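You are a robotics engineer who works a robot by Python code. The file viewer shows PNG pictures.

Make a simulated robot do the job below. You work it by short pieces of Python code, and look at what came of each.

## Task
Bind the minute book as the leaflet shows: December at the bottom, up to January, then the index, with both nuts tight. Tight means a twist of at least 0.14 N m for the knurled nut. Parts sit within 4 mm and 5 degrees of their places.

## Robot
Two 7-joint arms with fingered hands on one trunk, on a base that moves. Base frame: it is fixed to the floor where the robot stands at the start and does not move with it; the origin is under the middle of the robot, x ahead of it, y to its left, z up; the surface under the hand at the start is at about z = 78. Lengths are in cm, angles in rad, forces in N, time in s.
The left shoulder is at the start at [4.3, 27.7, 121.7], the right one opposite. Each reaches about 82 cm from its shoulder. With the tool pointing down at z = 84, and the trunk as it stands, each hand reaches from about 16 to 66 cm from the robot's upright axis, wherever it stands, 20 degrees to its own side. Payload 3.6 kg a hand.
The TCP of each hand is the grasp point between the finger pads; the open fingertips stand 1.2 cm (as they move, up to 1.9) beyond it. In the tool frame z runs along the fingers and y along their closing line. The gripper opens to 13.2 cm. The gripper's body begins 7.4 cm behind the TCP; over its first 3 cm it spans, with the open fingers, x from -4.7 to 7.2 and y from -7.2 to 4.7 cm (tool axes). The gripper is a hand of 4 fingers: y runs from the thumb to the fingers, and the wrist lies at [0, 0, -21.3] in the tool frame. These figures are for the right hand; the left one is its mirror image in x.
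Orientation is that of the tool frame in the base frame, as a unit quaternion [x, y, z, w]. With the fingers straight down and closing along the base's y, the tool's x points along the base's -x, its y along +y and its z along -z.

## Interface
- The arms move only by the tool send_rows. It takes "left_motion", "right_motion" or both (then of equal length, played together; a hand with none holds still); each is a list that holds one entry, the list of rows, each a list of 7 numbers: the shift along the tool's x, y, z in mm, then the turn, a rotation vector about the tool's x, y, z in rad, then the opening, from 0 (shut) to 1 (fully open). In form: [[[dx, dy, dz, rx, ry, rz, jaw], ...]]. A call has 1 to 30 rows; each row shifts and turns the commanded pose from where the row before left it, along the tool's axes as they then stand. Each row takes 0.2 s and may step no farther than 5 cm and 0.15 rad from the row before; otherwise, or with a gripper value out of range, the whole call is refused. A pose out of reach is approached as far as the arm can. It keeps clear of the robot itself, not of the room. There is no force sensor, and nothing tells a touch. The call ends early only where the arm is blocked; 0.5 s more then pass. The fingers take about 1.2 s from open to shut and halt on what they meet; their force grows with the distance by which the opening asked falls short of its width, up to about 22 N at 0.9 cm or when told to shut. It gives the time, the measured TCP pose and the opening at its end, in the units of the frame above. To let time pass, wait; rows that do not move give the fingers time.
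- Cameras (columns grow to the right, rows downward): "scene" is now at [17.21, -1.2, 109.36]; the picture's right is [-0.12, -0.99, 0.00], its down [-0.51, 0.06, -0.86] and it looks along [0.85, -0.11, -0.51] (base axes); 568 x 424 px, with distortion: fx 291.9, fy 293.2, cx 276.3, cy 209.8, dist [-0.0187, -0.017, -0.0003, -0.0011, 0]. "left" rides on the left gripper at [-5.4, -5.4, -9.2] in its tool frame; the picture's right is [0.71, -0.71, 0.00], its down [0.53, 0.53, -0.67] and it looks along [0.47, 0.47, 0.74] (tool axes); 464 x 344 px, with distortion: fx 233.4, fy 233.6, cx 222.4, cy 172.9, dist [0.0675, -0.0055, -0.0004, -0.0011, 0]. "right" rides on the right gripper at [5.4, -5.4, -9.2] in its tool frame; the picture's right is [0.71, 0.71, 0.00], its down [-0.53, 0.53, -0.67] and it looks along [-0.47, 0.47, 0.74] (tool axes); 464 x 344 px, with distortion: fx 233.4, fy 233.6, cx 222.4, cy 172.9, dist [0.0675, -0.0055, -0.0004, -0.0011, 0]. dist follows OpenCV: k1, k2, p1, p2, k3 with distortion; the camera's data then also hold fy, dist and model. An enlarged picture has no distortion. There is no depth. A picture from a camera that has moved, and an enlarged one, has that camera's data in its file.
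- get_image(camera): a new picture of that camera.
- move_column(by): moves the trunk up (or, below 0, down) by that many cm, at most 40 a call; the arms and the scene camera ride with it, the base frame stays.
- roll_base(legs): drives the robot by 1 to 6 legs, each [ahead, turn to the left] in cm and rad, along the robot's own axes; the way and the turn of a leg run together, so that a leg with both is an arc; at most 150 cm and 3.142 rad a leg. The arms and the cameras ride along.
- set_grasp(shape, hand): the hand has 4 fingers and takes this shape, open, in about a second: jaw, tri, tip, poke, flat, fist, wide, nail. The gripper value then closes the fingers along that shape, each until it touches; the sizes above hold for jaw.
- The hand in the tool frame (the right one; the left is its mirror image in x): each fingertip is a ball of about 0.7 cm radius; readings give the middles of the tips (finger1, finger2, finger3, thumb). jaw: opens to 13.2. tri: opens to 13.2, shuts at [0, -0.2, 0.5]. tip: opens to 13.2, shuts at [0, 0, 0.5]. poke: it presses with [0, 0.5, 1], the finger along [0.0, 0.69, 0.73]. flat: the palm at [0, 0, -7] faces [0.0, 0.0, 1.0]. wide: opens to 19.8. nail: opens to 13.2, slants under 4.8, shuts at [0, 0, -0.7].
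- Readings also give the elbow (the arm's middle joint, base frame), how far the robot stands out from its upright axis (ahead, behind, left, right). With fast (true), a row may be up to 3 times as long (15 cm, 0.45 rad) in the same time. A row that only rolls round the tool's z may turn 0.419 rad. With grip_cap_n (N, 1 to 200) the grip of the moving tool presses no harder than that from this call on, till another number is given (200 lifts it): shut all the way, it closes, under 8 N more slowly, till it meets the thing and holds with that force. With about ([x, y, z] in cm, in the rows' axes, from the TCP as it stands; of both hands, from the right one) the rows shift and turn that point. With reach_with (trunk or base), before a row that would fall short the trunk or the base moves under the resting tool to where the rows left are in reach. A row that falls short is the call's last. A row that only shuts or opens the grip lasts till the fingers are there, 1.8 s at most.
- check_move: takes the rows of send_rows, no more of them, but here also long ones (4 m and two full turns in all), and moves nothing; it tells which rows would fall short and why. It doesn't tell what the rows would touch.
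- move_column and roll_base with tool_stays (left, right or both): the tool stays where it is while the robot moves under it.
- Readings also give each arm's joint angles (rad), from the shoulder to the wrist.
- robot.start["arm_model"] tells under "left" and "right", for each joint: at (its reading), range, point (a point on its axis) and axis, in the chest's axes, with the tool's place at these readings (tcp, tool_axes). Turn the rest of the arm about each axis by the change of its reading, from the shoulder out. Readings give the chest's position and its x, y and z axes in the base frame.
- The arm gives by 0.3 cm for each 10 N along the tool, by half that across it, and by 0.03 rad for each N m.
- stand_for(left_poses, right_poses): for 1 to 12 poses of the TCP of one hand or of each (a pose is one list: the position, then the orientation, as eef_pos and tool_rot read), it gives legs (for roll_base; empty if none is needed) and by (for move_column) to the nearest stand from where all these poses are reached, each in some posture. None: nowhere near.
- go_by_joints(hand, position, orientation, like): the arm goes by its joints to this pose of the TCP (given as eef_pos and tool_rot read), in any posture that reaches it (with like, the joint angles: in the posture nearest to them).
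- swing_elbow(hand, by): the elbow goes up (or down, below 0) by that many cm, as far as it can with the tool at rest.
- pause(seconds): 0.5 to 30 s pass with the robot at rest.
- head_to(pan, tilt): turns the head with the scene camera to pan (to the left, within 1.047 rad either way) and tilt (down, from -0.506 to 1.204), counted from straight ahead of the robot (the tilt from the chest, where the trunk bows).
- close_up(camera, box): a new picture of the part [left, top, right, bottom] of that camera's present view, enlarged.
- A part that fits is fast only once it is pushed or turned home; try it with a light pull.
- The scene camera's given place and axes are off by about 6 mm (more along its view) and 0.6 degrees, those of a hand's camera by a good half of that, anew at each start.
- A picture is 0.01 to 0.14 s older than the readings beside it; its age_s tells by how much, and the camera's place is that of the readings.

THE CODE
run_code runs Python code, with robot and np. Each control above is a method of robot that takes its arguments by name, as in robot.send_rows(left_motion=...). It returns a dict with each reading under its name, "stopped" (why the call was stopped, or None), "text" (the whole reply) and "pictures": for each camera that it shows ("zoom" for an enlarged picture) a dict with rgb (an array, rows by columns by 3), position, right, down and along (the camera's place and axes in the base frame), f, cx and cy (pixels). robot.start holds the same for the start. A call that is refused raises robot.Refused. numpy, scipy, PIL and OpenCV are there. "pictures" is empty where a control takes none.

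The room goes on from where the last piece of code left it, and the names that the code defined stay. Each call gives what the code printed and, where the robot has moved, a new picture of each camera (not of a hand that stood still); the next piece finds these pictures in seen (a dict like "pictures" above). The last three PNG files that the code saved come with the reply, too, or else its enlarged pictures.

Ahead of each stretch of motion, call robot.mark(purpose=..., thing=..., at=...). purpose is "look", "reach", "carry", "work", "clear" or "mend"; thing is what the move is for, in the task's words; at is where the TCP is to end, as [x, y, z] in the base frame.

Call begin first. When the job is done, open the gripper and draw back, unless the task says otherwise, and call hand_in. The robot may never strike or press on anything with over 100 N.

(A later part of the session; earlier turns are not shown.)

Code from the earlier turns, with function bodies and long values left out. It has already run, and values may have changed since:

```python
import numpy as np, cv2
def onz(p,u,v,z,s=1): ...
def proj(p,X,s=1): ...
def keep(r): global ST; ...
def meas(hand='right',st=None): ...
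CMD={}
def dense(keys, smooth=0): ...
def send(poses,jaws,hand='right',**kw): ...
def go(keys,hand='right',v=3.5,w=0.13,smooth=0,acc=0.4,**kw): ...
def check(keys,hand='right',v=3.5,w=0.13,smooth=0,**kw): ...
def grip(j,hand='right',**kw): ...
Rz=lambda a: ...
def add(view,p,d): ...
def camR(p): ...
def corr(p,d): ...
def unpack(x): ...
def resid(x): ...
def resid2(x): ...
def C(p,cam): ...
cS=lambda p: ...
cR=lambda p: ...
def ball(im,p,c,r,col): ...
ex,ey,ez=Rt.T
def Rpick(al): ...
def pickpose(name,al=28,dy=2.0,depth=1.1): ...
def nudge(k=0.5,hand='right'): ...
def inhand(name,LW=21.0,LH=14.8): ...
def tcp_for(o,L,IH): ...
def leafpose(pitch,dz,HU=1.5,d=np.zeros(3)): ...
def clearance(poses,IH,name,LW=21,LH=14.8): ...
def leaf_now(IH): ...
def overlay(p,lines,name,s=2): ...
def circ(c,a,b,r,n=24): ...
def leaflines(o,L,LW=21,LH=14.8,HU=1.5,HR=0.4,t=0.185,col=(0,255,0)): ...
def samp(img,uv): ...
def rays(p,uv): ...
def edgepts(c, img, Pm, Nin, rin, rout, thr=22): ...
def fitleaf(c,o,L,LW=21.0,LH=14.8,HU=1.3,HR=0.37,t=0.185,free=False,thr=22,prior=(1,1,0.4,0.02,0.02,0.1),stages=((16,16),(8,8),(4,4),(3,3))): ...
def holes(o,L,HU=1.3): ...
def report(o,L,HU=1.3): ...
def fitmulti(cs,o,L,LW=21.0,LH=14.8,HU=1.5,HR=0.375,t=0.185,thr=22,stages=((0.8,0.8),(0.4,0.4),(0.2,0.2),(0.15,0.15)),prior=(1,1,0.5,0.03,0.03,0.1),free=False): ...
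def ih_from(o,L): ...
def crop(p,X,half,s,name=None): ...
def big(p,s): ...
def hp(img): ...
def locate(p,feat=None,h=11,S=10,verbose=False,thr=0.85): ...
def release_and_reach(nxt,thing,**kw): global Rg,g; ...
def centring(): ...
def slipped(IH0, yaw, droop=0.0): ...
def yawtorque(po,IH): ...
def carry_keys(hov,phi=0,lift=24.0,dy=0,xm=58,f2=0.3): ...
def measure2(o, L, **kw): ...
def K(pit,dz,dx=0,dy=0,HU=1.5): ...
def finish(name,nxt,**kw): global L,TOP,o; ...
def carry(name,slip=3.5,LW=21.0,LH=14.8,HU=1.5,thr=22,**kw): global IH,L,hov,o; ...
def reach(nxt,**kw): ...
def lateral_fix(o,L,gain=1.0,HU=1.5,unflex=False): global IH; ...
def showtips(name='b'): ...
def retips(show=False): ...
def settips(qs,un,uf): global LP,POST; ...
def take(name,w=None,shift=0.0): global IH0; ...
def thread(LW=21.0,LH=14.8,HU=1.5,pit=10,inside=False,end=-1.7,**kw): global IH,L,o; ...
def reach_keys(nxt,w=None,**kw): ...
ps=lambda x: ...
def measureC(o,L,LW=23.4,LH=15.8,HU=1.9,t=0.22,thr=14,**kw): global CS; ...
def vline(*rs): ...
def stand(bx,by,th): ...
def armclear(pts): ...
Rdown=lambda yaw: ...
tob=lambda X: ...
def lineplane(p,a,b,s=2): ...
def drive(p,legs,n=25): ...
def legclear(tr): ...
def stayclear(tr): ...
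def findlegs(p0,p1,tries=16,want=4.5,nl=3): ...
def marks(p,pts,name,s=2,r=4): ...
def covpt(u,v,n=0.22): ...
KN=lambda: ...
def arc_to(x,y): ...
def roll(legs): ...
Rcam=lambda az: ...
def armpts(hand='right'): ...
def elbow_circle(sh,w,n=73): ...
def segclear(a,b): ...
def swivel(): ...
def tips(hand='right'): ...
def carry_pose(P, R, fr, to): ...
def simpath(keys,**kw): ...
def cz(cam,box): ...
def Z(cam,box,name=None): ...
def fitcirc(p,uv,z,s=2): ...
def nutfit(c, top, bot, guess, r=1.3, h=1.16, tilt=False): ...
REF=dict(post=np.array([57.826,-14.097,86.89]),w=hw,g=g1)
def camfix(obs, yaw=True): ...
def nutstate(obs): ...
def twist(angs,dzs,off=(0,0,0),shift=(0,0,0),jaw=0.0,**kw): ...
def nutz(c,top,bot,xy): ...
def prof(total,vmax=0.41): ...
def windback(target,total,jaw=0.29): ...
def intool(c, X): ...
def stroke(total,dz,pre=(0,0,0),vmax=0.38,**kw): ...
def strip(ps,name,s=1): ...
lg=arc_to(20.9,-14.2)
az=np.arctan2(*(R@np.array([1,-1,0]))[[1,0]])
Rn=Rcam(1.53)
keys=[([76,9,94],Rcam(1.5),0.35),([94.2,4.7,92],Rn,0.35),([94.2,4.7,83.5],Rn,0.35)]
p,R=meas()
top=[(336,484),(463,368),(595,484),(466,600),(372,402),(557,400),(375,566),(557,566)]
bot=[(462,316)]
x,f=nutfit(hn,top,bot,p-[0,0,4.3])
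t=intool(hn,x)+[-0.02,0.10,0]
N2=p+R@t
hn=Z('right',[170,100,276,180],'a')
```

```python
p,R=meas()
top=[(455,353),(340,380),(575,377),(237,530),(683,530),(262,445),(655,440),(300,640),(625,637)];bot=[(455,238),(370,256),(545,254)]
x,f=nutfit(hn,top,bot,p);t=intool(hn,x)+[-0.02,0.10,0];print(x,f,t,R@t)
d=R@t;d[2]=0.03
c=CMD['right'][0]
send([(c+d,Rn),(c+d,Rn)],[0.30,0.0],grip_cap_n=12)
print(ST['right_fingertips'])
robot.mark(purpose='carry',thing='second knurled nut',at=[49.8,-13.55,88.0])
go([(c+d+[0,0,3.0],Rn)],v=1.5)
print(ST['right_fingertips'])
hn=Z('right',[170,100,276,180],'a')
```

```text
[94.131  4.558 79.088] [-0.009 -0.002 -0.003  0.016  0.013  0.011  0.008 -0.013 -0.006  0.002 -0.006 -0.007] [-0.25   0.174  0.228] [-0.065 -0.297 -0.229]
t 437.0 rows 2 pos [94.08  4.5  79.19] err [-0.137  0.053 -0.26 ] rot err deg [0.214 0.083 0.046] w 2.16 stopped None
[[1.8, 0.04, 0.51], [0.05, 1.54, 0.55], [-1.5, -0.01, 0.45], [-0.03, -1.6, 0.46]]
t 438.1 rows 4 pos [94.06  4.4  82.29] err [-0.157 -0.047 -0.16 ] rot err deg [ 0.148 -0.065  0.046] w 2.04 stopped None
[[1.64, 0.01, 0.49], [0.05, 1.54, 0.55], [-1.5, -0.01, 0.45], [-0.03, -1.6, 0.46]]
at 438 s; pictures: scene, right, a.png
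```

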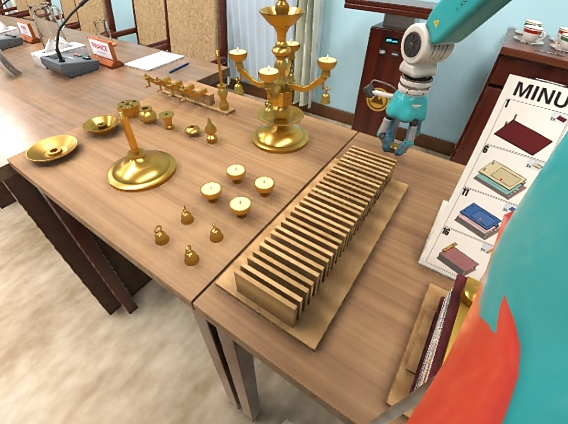

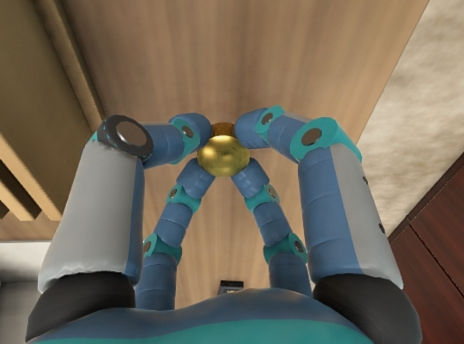

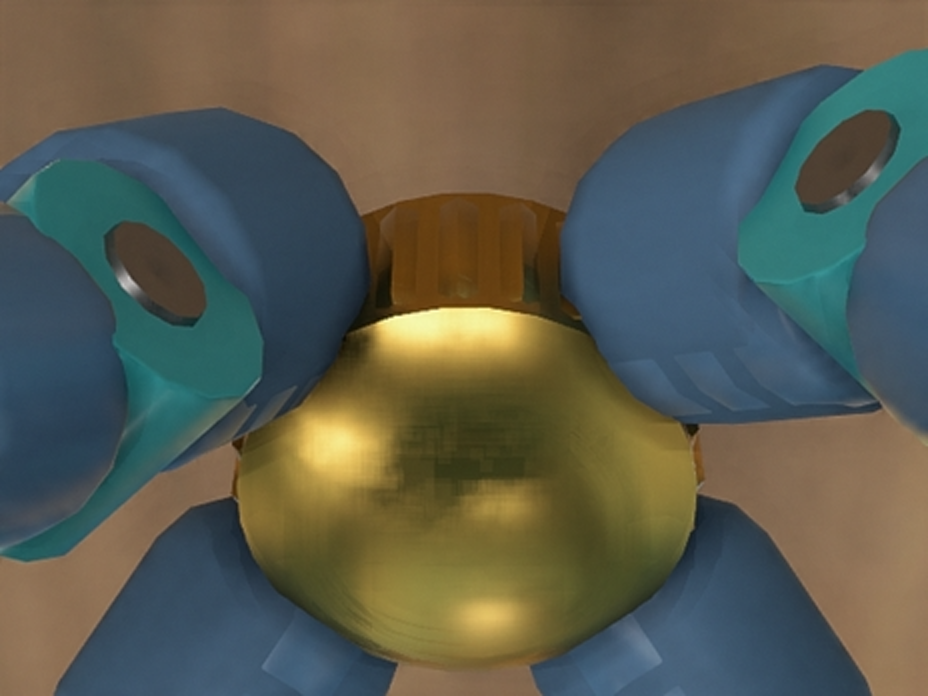

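```python
lg=arc_to(10.5,-39.7)
endst=drive(tuple(ST['robot x, y, heading']),lg)[-1]
Ph,Rh=carry_pose([49.85,-13.62,91.3],Rcam(3.97),ST['robot x, y, heading'],endst);print(Ph)
az1=3.97+ST['robot x, y, heading'][2]-endst[2]
keys=[([93.5,5,92],Rcam(1.53+0.18*(az1-1.53))),([74,11,94],Rcam(1.53+0.58*(az1-1.53))),(Ph,Rh)]
check(keys,smooth=5)
go(keys,smooth=5,v=4.0,w=0.145)
print(ST['right_elbow'],ST['right_joint angles'])
r=roll(lg)
hn=Z('right',[170,100,276,180],'a');hw=Z('right',[60,0,364,226],'b');so=Z('scene',[160,160,255,231],'c')
```

```text
leg [[-28.104, -0.363]] end [ 10.5   -39.7     0.965] legs 5.4 stays 1.9
[49.525 24.131 91.3  ]
24 every row is in reach
right fingertips at the last pose, as now bent (base frame): [[47.9, 23.6, 90.7], [48.9, 25.6, 90.7], [50.8, 24.8, 90.7], [50.1, 22.7, 90.7]]
t 442.8 rows 21 pos [49.38 24.21 90.97] err [-0.145  0.079 -0.33 ] rot err deg [-0.29  -0.294 -0.209] w 2.05 stopped None
[67.43, 8.55, 128.59] [1.407, 0.714, -1.822, 1.635, -1.646, 0.986, -2.562]
None [9.38, -39.58, 0.964] [49.17, -13.66, 90.96]
at 445 s; pictures: scene, right, left, a.png, b.png, c.png
```

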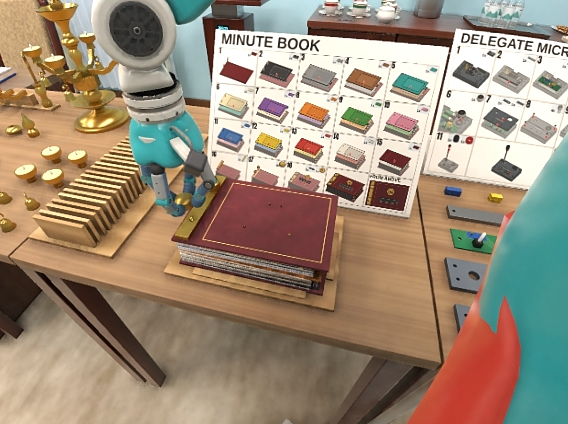

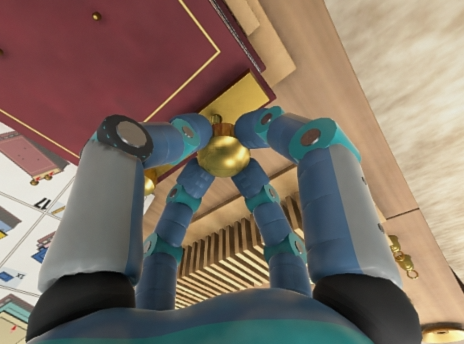

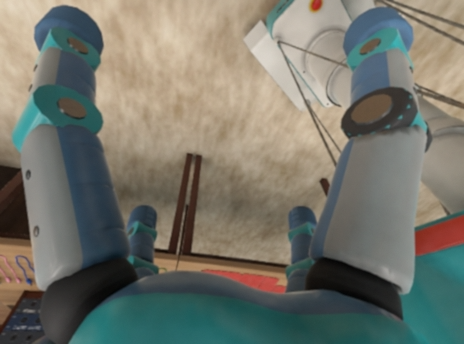

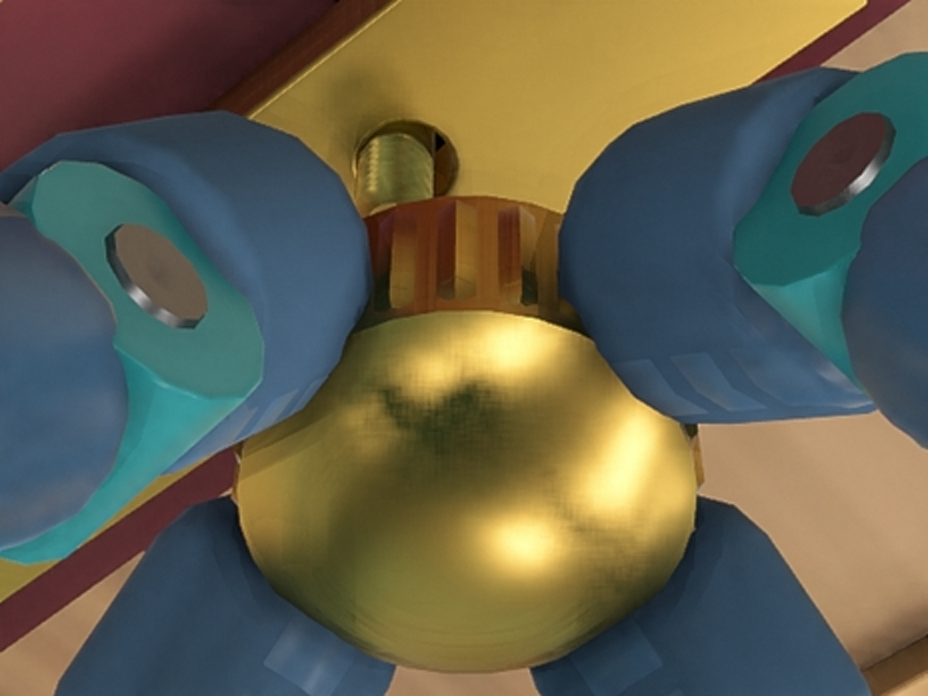

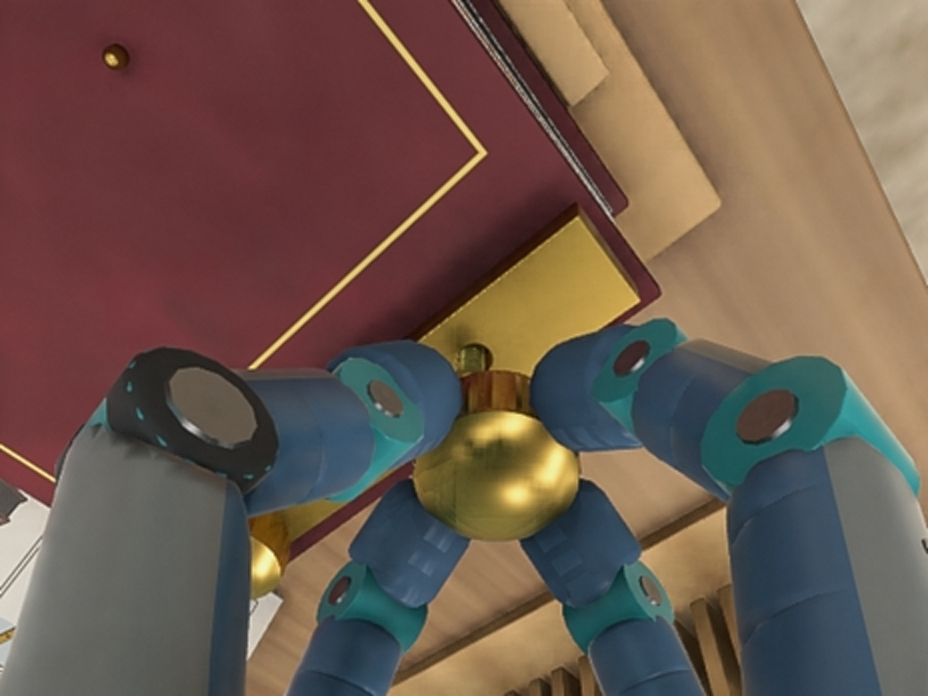

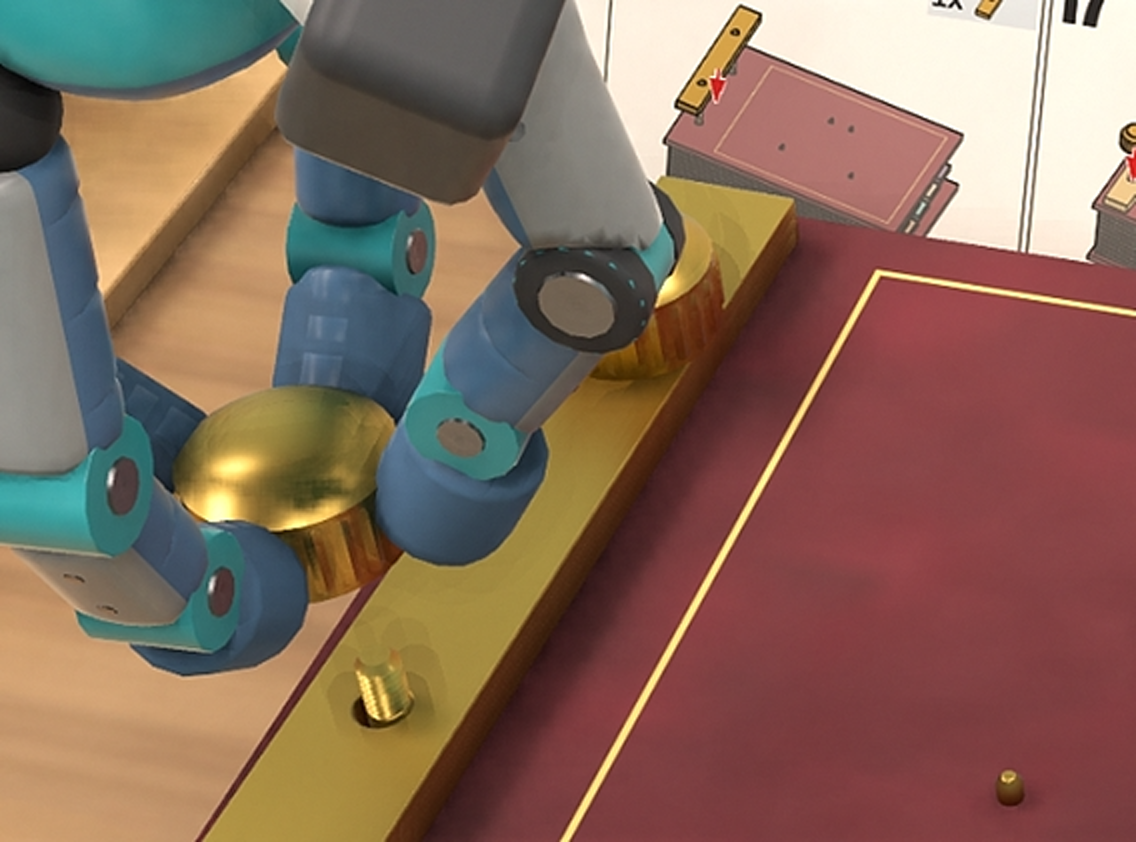

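```python
g1=Z('right',[180,30,280,130],'a');g2=Z('right',[60,0,146,64],'b');s1=Z('scene',[170,205,265,276],'c')
top=[(470,310),(390,319),(560,326),(238,495),(696,495),(250,445),(685,445)];bot=[(470,196),(400,205),(540,205)]
x,f=nutfit(hn,top,bot,meas()[0]);print(x,f,intool(hn,x));NUTCAM=camR(hn).T@(x-np.array(hn['position']));nut_c=x.copy()
```

```text
[ 49.131 -13.813  90.918] [-0.001  0.01  -0.003  0.01   0.009 -0.017 -0.014 -0.002 -0.002  0.008] [ 0.059 -0.16   0.076]
at 445 s; pictures: a.png, b.png, c.png
```

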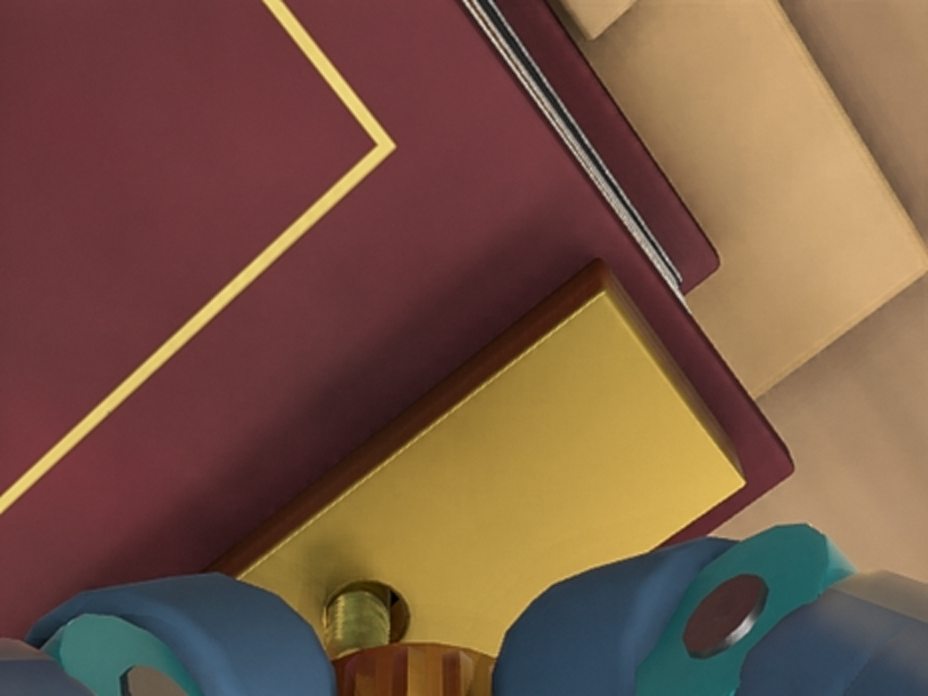

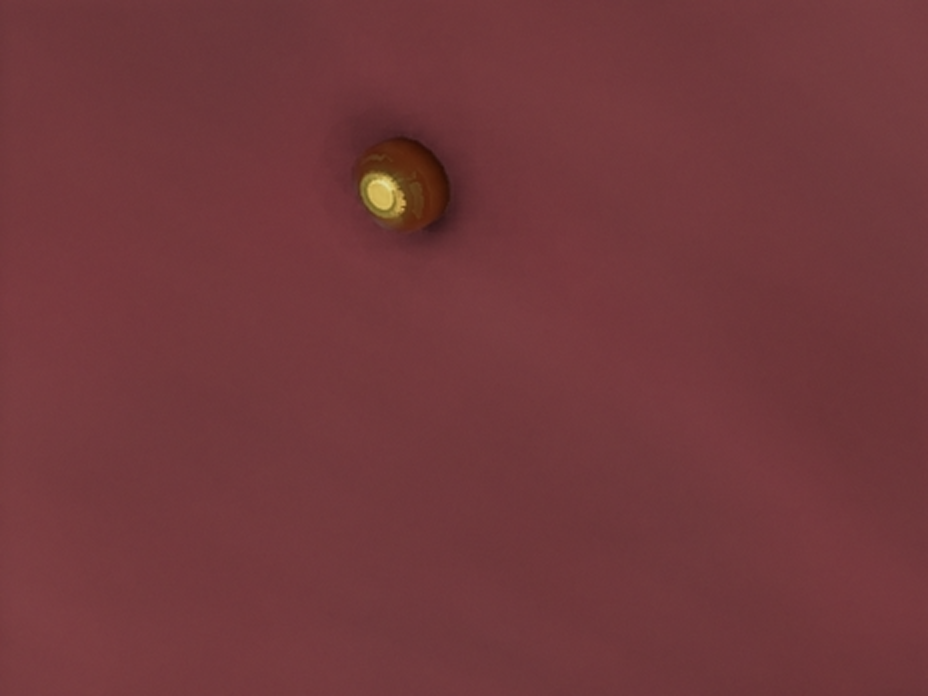

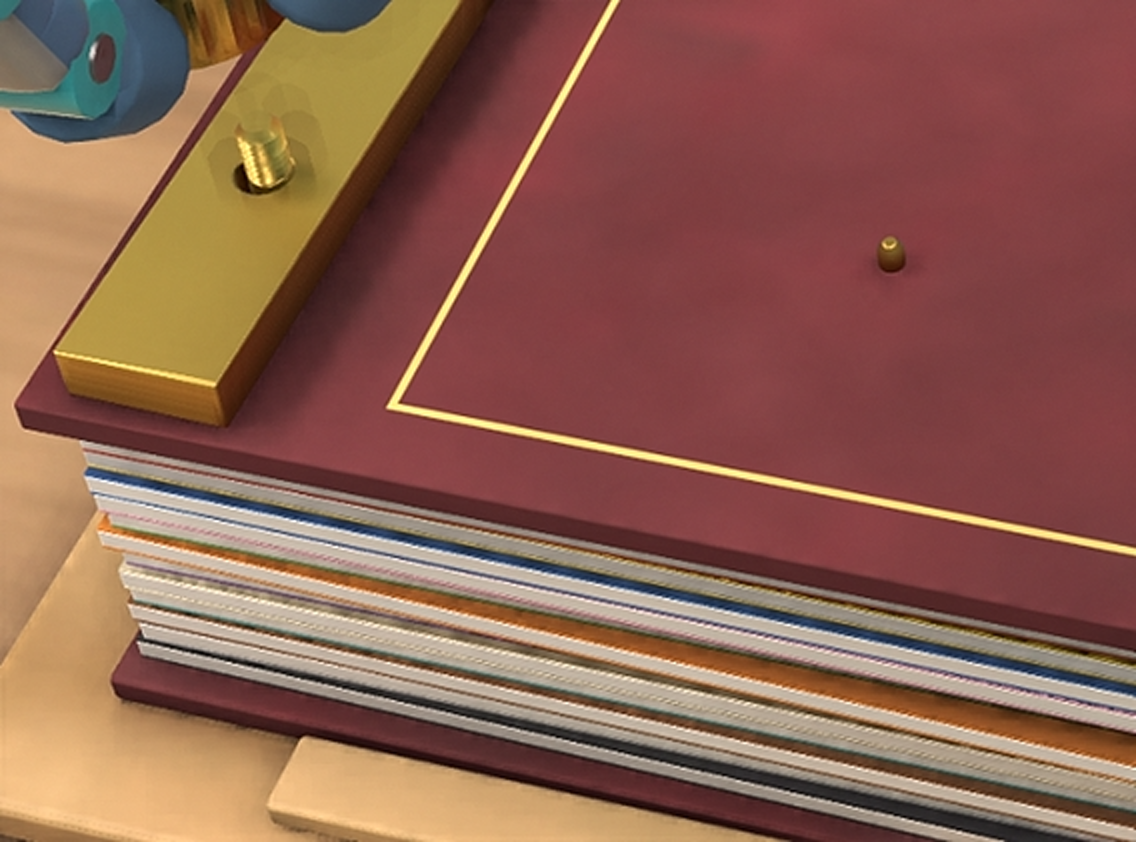

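```python
W=dict(NL=onz(s1,395,404,85,2),L1=onz(s1,889,242,85.4,2),BL=onz(s1,55,353,85.8,2),BR=onz(s1,217,385,85.8,2),H=onz(s1,264,175,85.8,2),Pb=onz(s1,269,173,85.8,2),Pt=onz(s1,260,124,86.78,2))
for k,v in W.items():print(k,v)
obs=[(g1,386,146,W['NL']),(g2,380,193,W['L1']),(g1,606,289,W['BR']),(g1,744,482,W['BL']),(hn,406.5,166,W['H'])]
REF['post']=np.r_[(W['Pt'][:2]+W['Pb'][:2])/2,86.78]
d=nutstate(obs)
dx,e=camfix(obs)
def moved(c,dx):
    q=dict(c);q['position']=np.array(c['position'])+dx[:3]
    for k in ['right','down','along']:q[k]=Rz(dx[3])@np.array(c[k])
    return q
hm=moved(hn,dx)
overlay(hm,[(circ(np.r_[REF['post'][:2],z],ex,ey,0.3,24),(0,255,0)) for z in (85.8,86.2)]+[(circ(W['H'],ex,ey,0.4,24),(255,0,0))],'a')
```

```text
NL [ 47.038 -16.282  85.   ]
L1 [ 50.541 -21.702  85.4  ]
BL [ 46.387 -12.265  85.8  ]
BR [ 46.284 -14.426  85.8  ]
H [ 49.766 -13.58   85.8  ]
Pb [ 49.812 -13.629  85.8  ]
Pt [ 49.747 -13.736  86.78 ]
[-0.039  0.115 -0.217  0.004] 0.033 nut [ 49.069 -13.678  90.7  ] to post [ 0.71  -0.005 -2.76 ]
at 445 s; pictures: a.png
```

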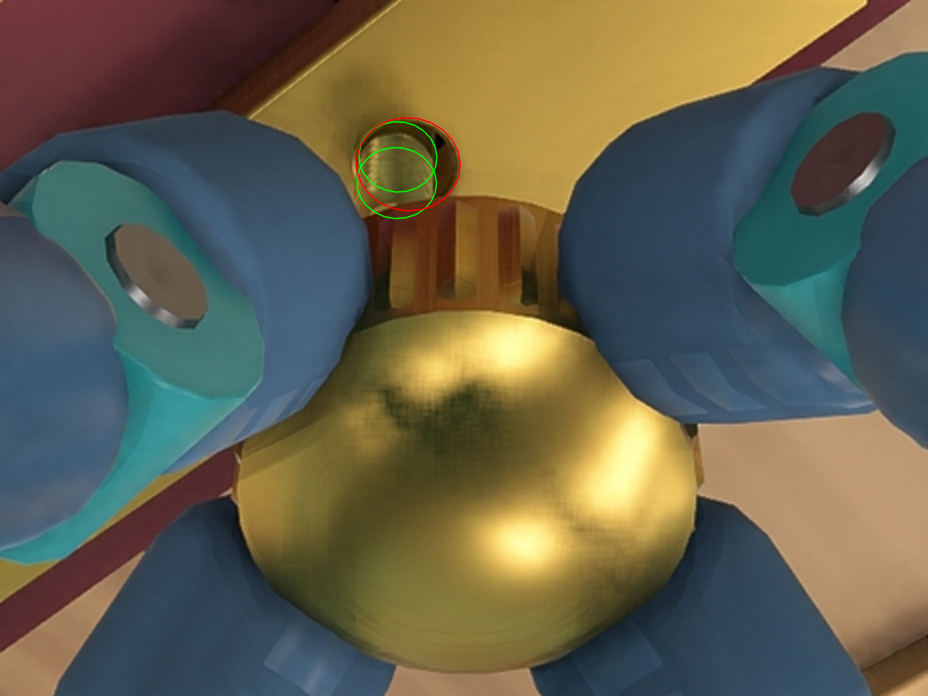

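```python
REF['post']=np.array([49.80,-13.665,86.78])
p,R=meas();az=np.arctan2(*(R@np.array([1,-1,0]))[[1,0]])%(2*np.pi);Rh=Rcam(az);print(az)
T=p+[0.73,0.015,-2.4]
go([(T+[0,0,0.8],Rh),(T,Rh)],v=0.8,smooth=0.4)
def refview(names,half=(43,32)):
    c=C(robot.get_image(camera='right')['pictures']['right'],'R');out={}
    for n in names:
        u=proj(c,W[n])[0];u=np.clip(u,[half[0],half[1]],[464-half[0],344-half[1]])
        out[n]=Z('right',[u[0]-half[0],u[1]-half[1],u[0]+half[0],u[1]+half[1]])
    return out
g=refview(['NL','L1','BR'])
for n,f in zip(g,'abc'):marks(g[n],[W[k] for k in W],f,r=3)
```

```text
3.962977938483261
t 446.8 rows 5 pos [ 49.99 -13.76  88.66] err [ 0.09  -0.115  0.1  ] rot err deg [ 0.344  0.006 -0.114] w 2.04 stopped None
at 447 s; pictures: scene, right, a.png, b.png, c.png
```

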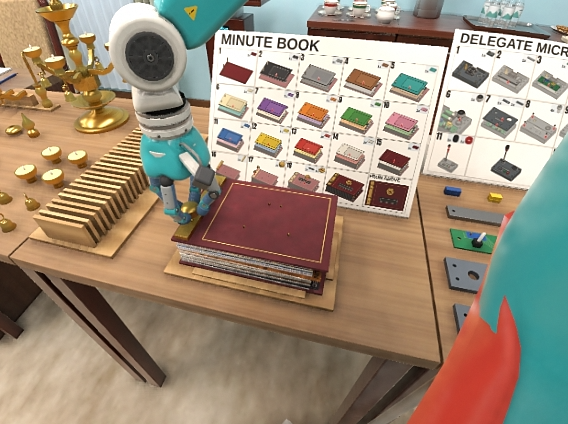

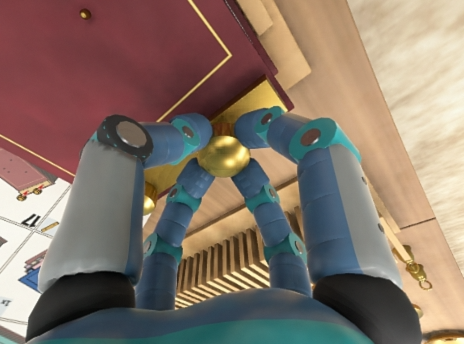

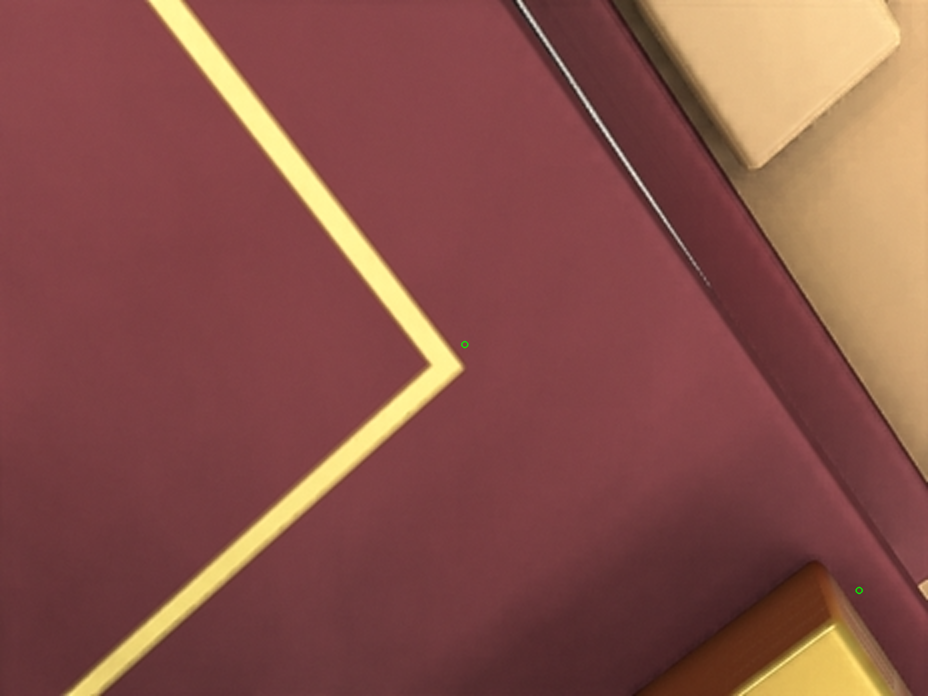

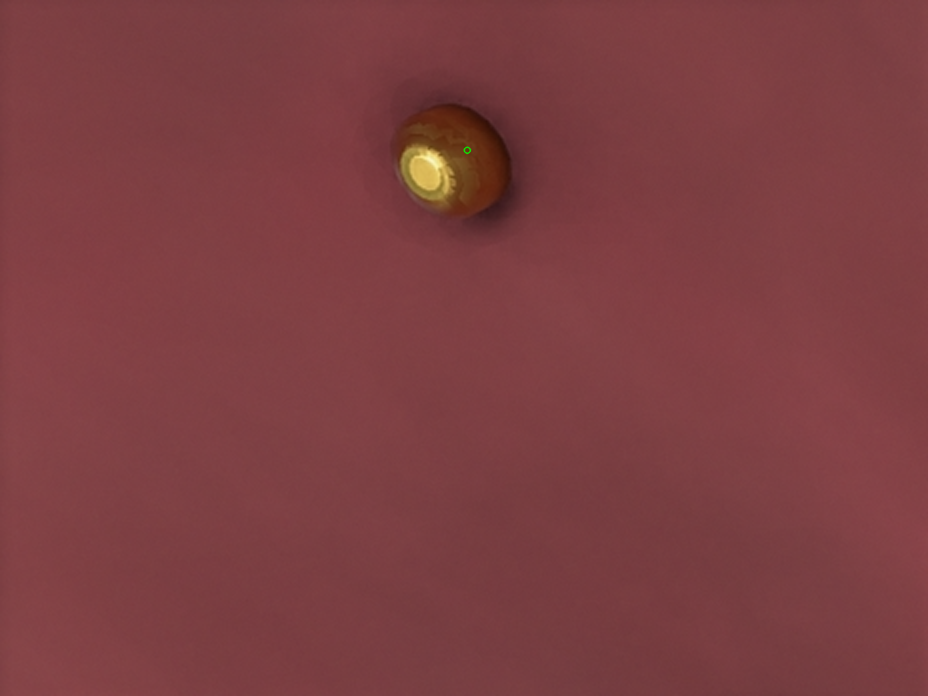

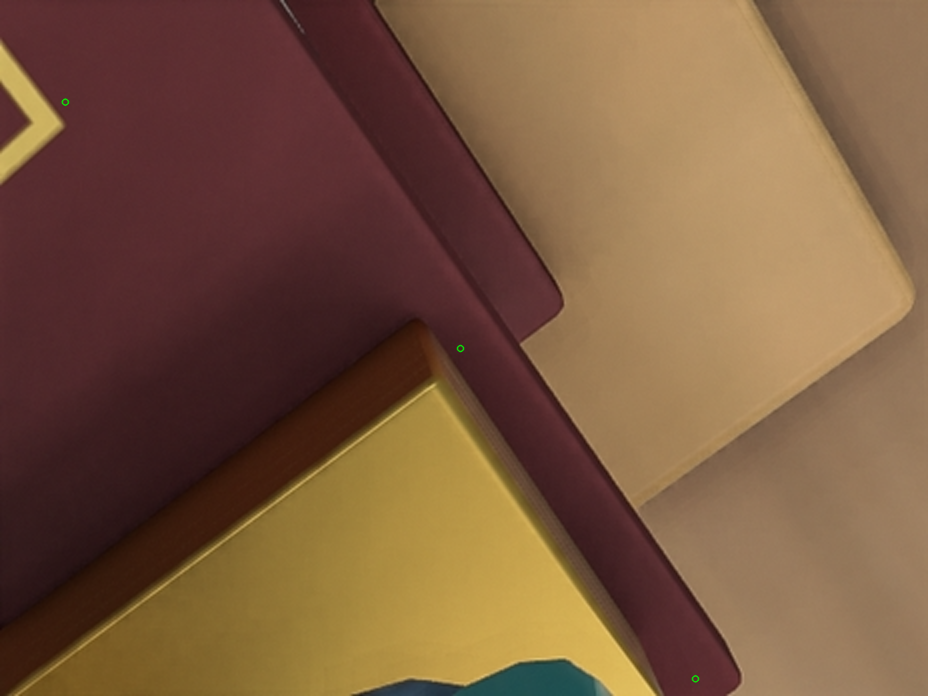

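```python
W2=dict(NL=onz(moved(g1,dx),386,146,85,2),L1=onz(moved(g2,dx),380,193,85.4,2),BR=onz(moved(g1,dx),606,289,85.8,2))
d=nutstate([(g['NL'],447,366,W2['NL']),(g['L1'],426,173,W2['L1']),(g['BR'],437,382,W2['BR'])])
d2=nutstate([(g['NL'],447,366,W['NL']),(g['L1'],426,173,W['L1']),(g['BR'],437,382,W['BR'])])
so=Z('scene',[160,180,235,236],'a')
```

```text
[-0.126  0.014 -0.157  0.005] 0.015 nut [ 49.813 -13.783  88.403] to post [-0.013  0.118 -0.463]
[-0.111  0.019 -0.186  0.003] 0.027 nut [ 49.841 -13.789  88.373] to post [-0.041  0.124 -0.433]
at 447 s; pictures: a.png
```

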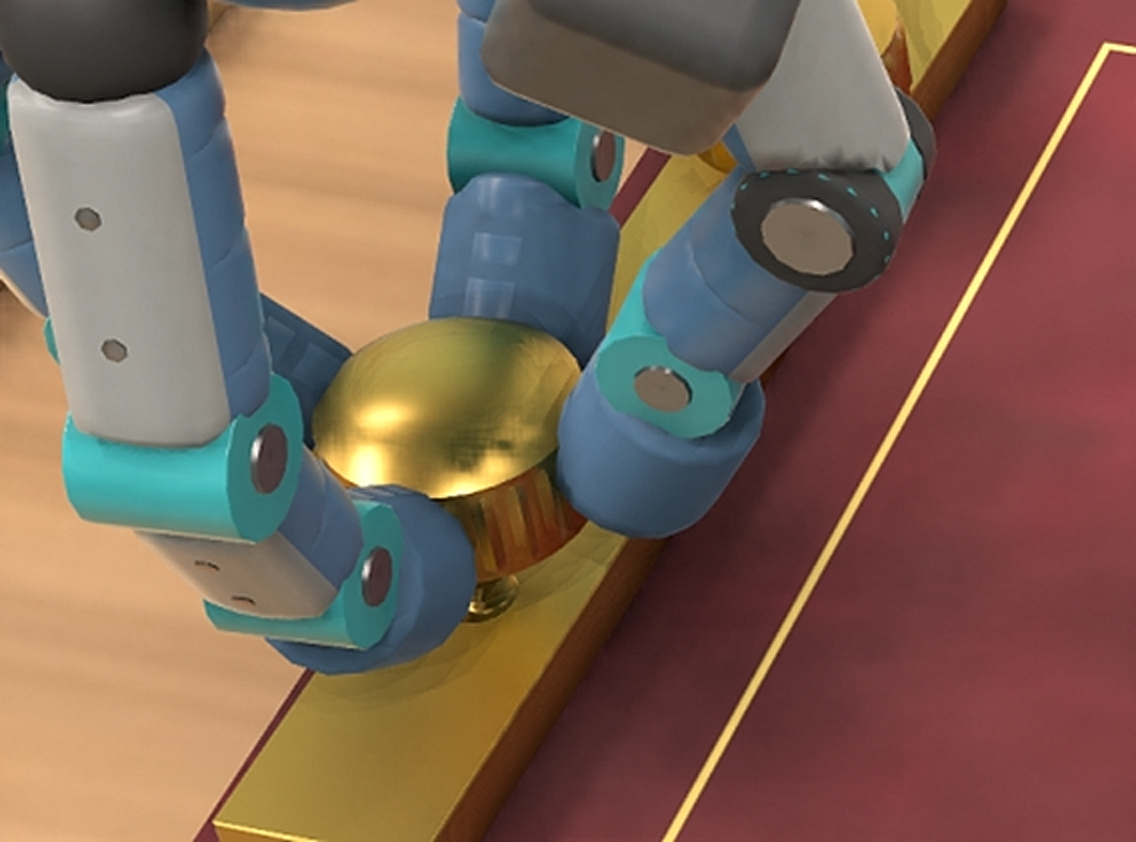

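```python
c=CMD['right'][0].copy();s=np.array([-0.02,0.125,0])
send([(c+0.7*s-[0,0,0.05],Rh),(c+s-[0,0,0.2],Rh),(c+s-[0,0,0.38],Rh),(c+s-[0,0,0.54],Rh),(c+s-[0,0,0.66],Rh)],[0]*5)
g=refview(['NL','L1','BR'])
marks(g['NL'],[W[k] for k in W],'a',r=3);marks(g['L1'],[W[k] for k in W],'b',r=3);hn=Z('right',[170,100,276,180],'c')
```

```text
t 448.3 rows 5 pos [ 49.84 -13.57  87.98] err [-0.04 -0.05  0.08] rot err deg [ 0.227  0.119 -0.114] w 2.03 stopped None
at 448 s; pictures: scene, right, a.png, b.png, c.png
```

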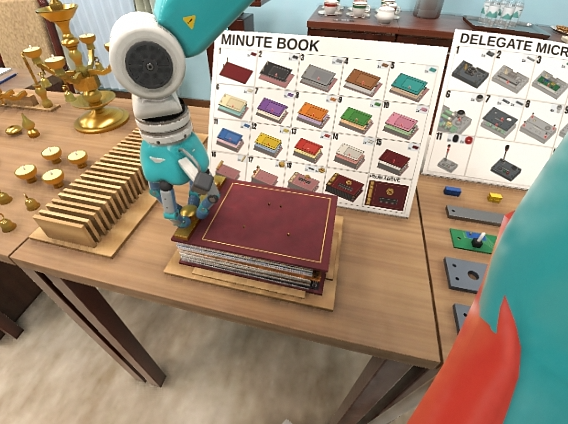

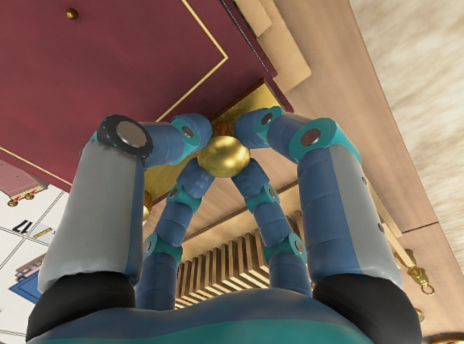

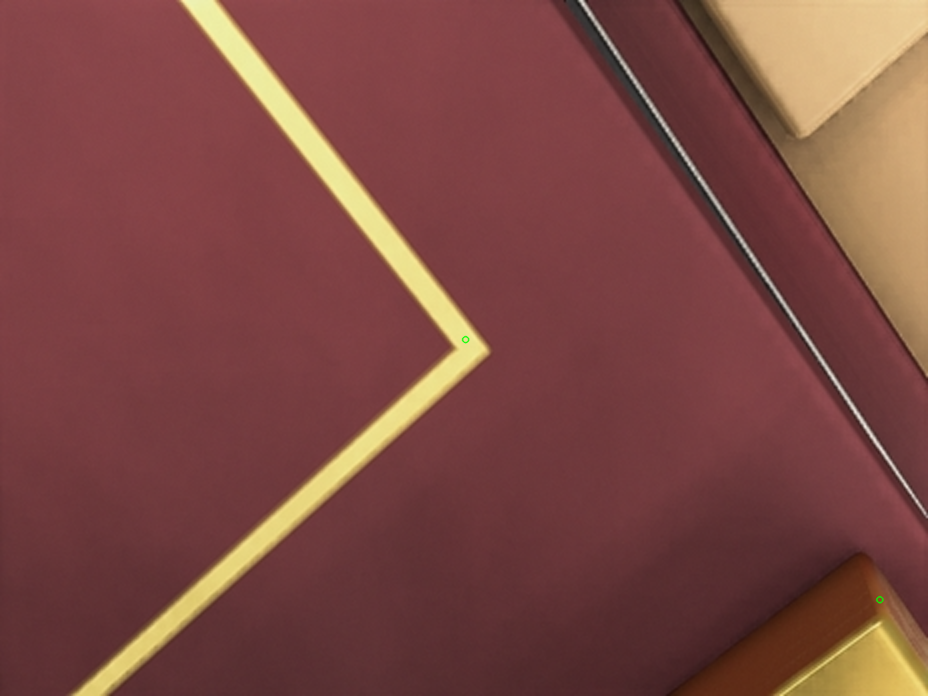

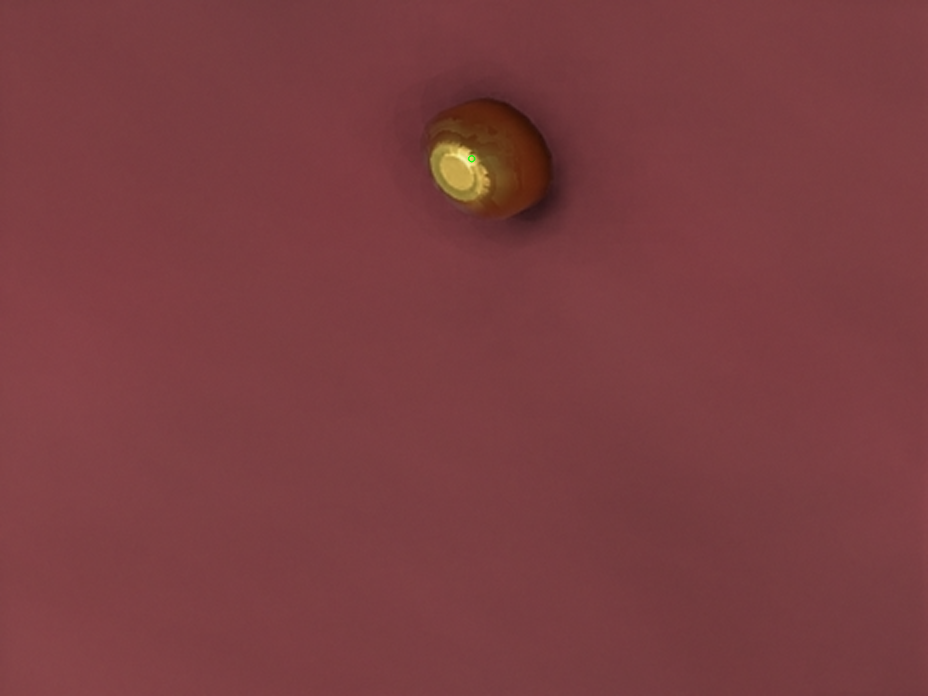

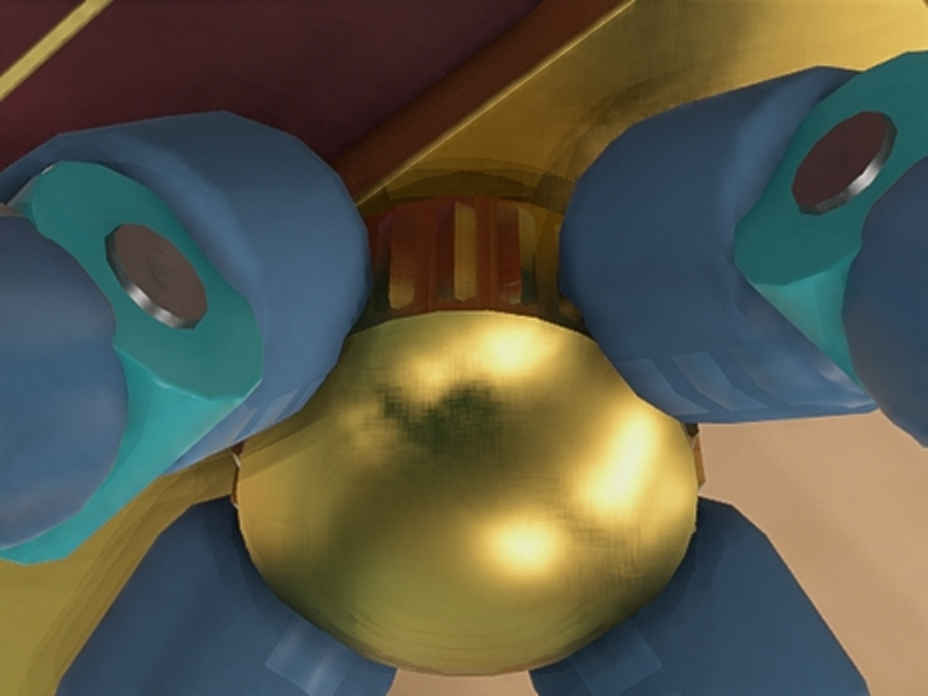

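```python
d=nutstate([(g['NL'],473,350,W2['NL']),(g['L1'],456,173,W2['L1']),(g['NL'],882,621,W2['BR'])])
```

```text
[-0.02  -0.028 -0.131  0.003] 0.012 nut [ 49.737 -13.582  87.687] to post [ 0.063 -0.083  0.253]
at 448 s; pictures: none, as the robot has not moved
```

```python
robot.mark(purpose='work',thing='second knurled nut',at=[49.85,-13.6,87.2])
c,R=CMD['right'];off=np.array([0.05,-0.04,0]);ax=c+R@off+[0.05,-0.06,0]
angs=[0,0.06,0.12,0.15,0.2,0.25]+[0.3]*14+[0.2,0.1];a=np.cumsum(angs);print(a[-1],ST['right_joint angles'][6])
dz=np.interp(a,[0,0.06,1.0,a[-1]],[0.04,0.1,0.15,0.24])
po=[(ax-[0,0,z]-Rz(-ai)@R@off,Rz(-ai)@R) for ai,z in zip(a,dz)]
r=send(po,[0]*len(po));print(ST['right_joint angles'],ST['right_fingertips'])
hn=Z('right',[170,100,276,180],'a');so=Z('scene',[155,185,245,252],'b')
```

```text
5.2799999999999985 -2.601
t 453.2 rows 22 pos [ 49.96 -13.61  87.77] err [ 0.088 -0.052  0.11 ] rot err deg [ 0.    0.   -0.05] w 2.04 stopped None
[1.1, 0.695, -1.478, 1.55, -1.88, 1.197, 2.621] [[1.64, 0.01, 0.49], [0.05, 1.54, 0.55], [-1.5, -0.01, 0.45], [-0.03, -1.6, 0.46]]
at 453 s; pictures: scene, right, a.png, b.png
```

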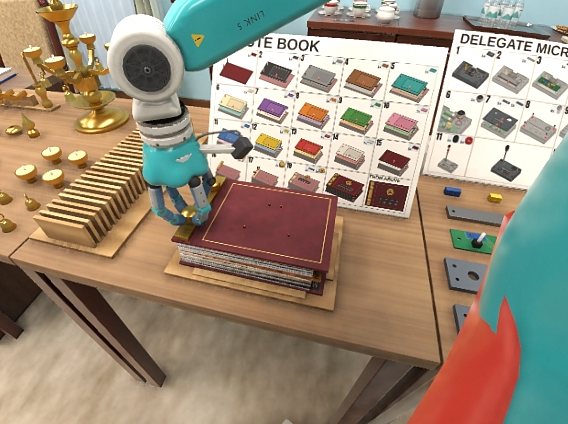

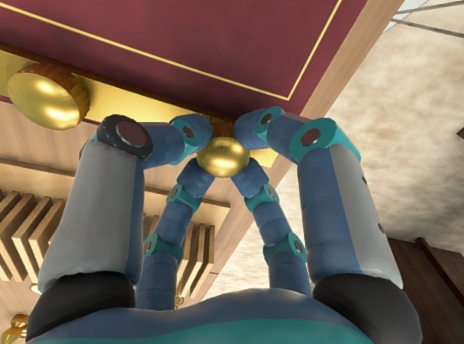

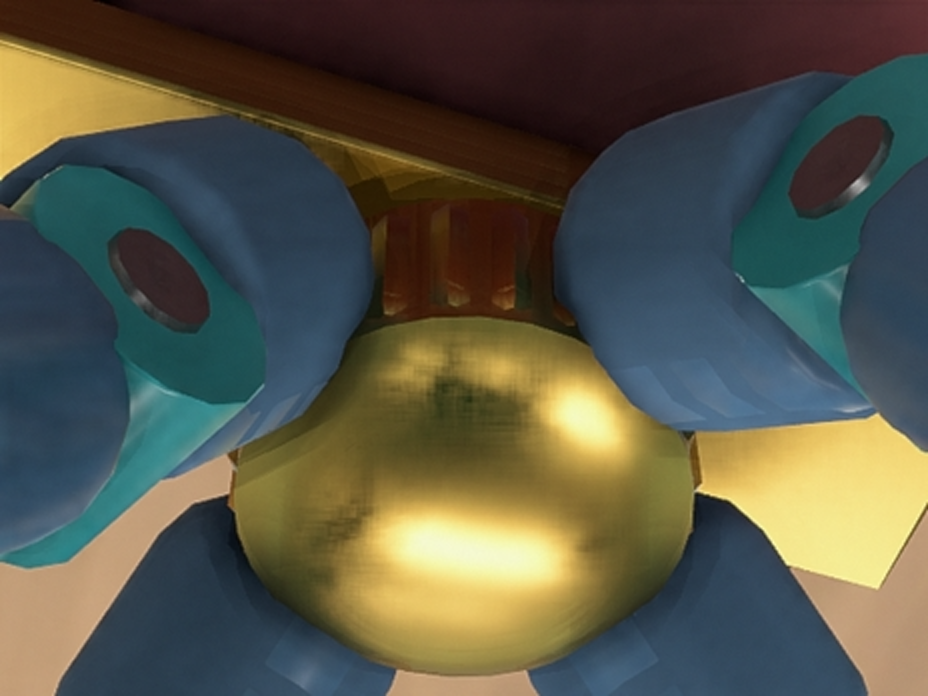

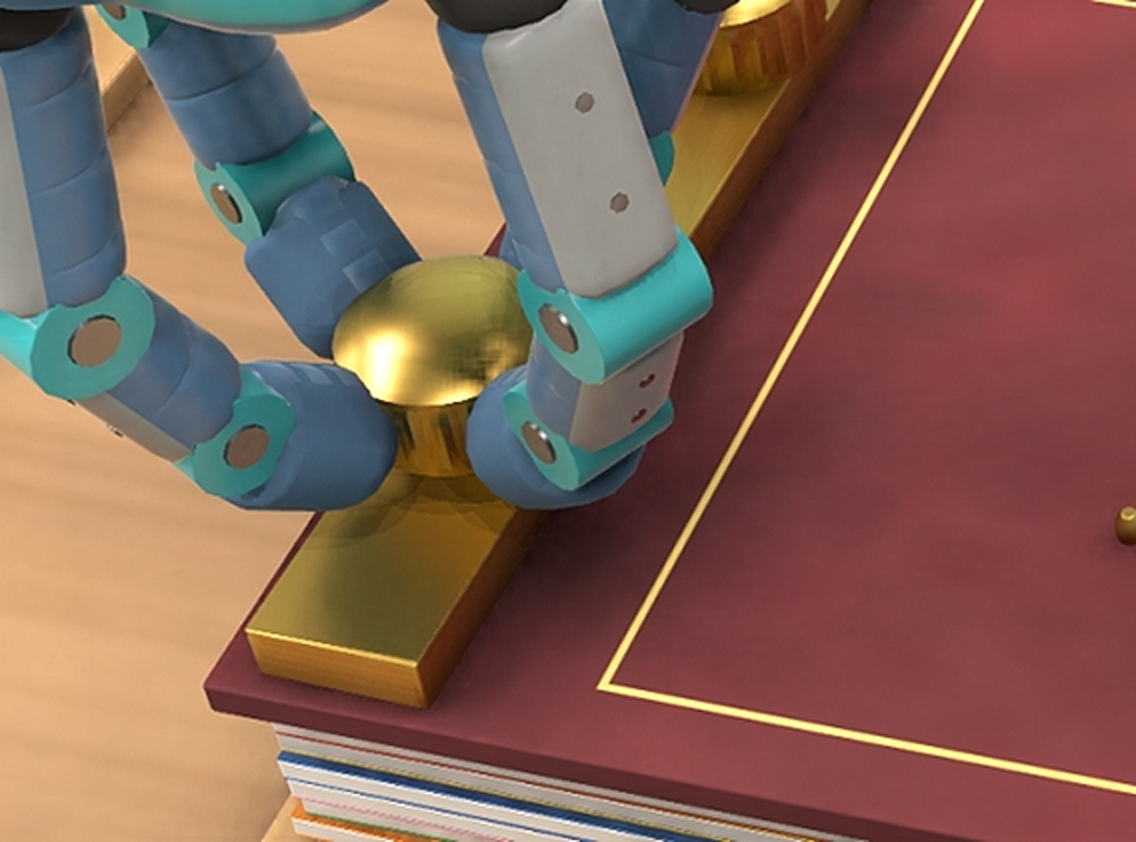

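```python
NLs=onz(so,605,685,85,2);print('NL',NLs,W['NL'])
PNS=REF['post'][:2]+(NLs-W['NL'])[:2]
print(np.array(nutz(so,[(425,405),(390,402),(465,401)],[(440,476),(405,472),(470,474)],PNS)))
top=[(465,317),(390,326),(560,331),(235,497),(692,497),(247,450),(683,450)];bot=[(465,199),(400,205),(540,208)]
x,f=nutfit(hn,top,bot,meas()[0]);print(x,f,intool(hn,x),CMD['right'][0],ST['right_elbow'])
```

```text
NL [ 47.028 -16.301  85.   ] [ 47.038 -16.282  85.   ]
[86.591 86.595 86.557 86.579 86.577 86.563]
[ 49.976 -13.682  87.816] [-0.015 -0.009 -0.     0.006 -0.003 -0.02  -0.014  0.003  0.016  0.017] [ 0.05  -0.174  0.026] [ 49.872 -13.558  87.66 ] [60.38, -38.08, 120.33]
at 453 s; pictures: none, as the robot has not moved
```

```python
W['FL']=onz(Z('scene',[160,160,255,231],'c'),879,273,85,2);print(W['FL'])
g=refview(['NL','BL'])
marks(g['NL'],[W[k] for k in W],'a',r=3)
gw=Z('right',[0,0,360,200],'b')
```

```text
[ 60.777 -16.863  85.   ]
at 453 s; pictures: c.png, a.png, b.png
```

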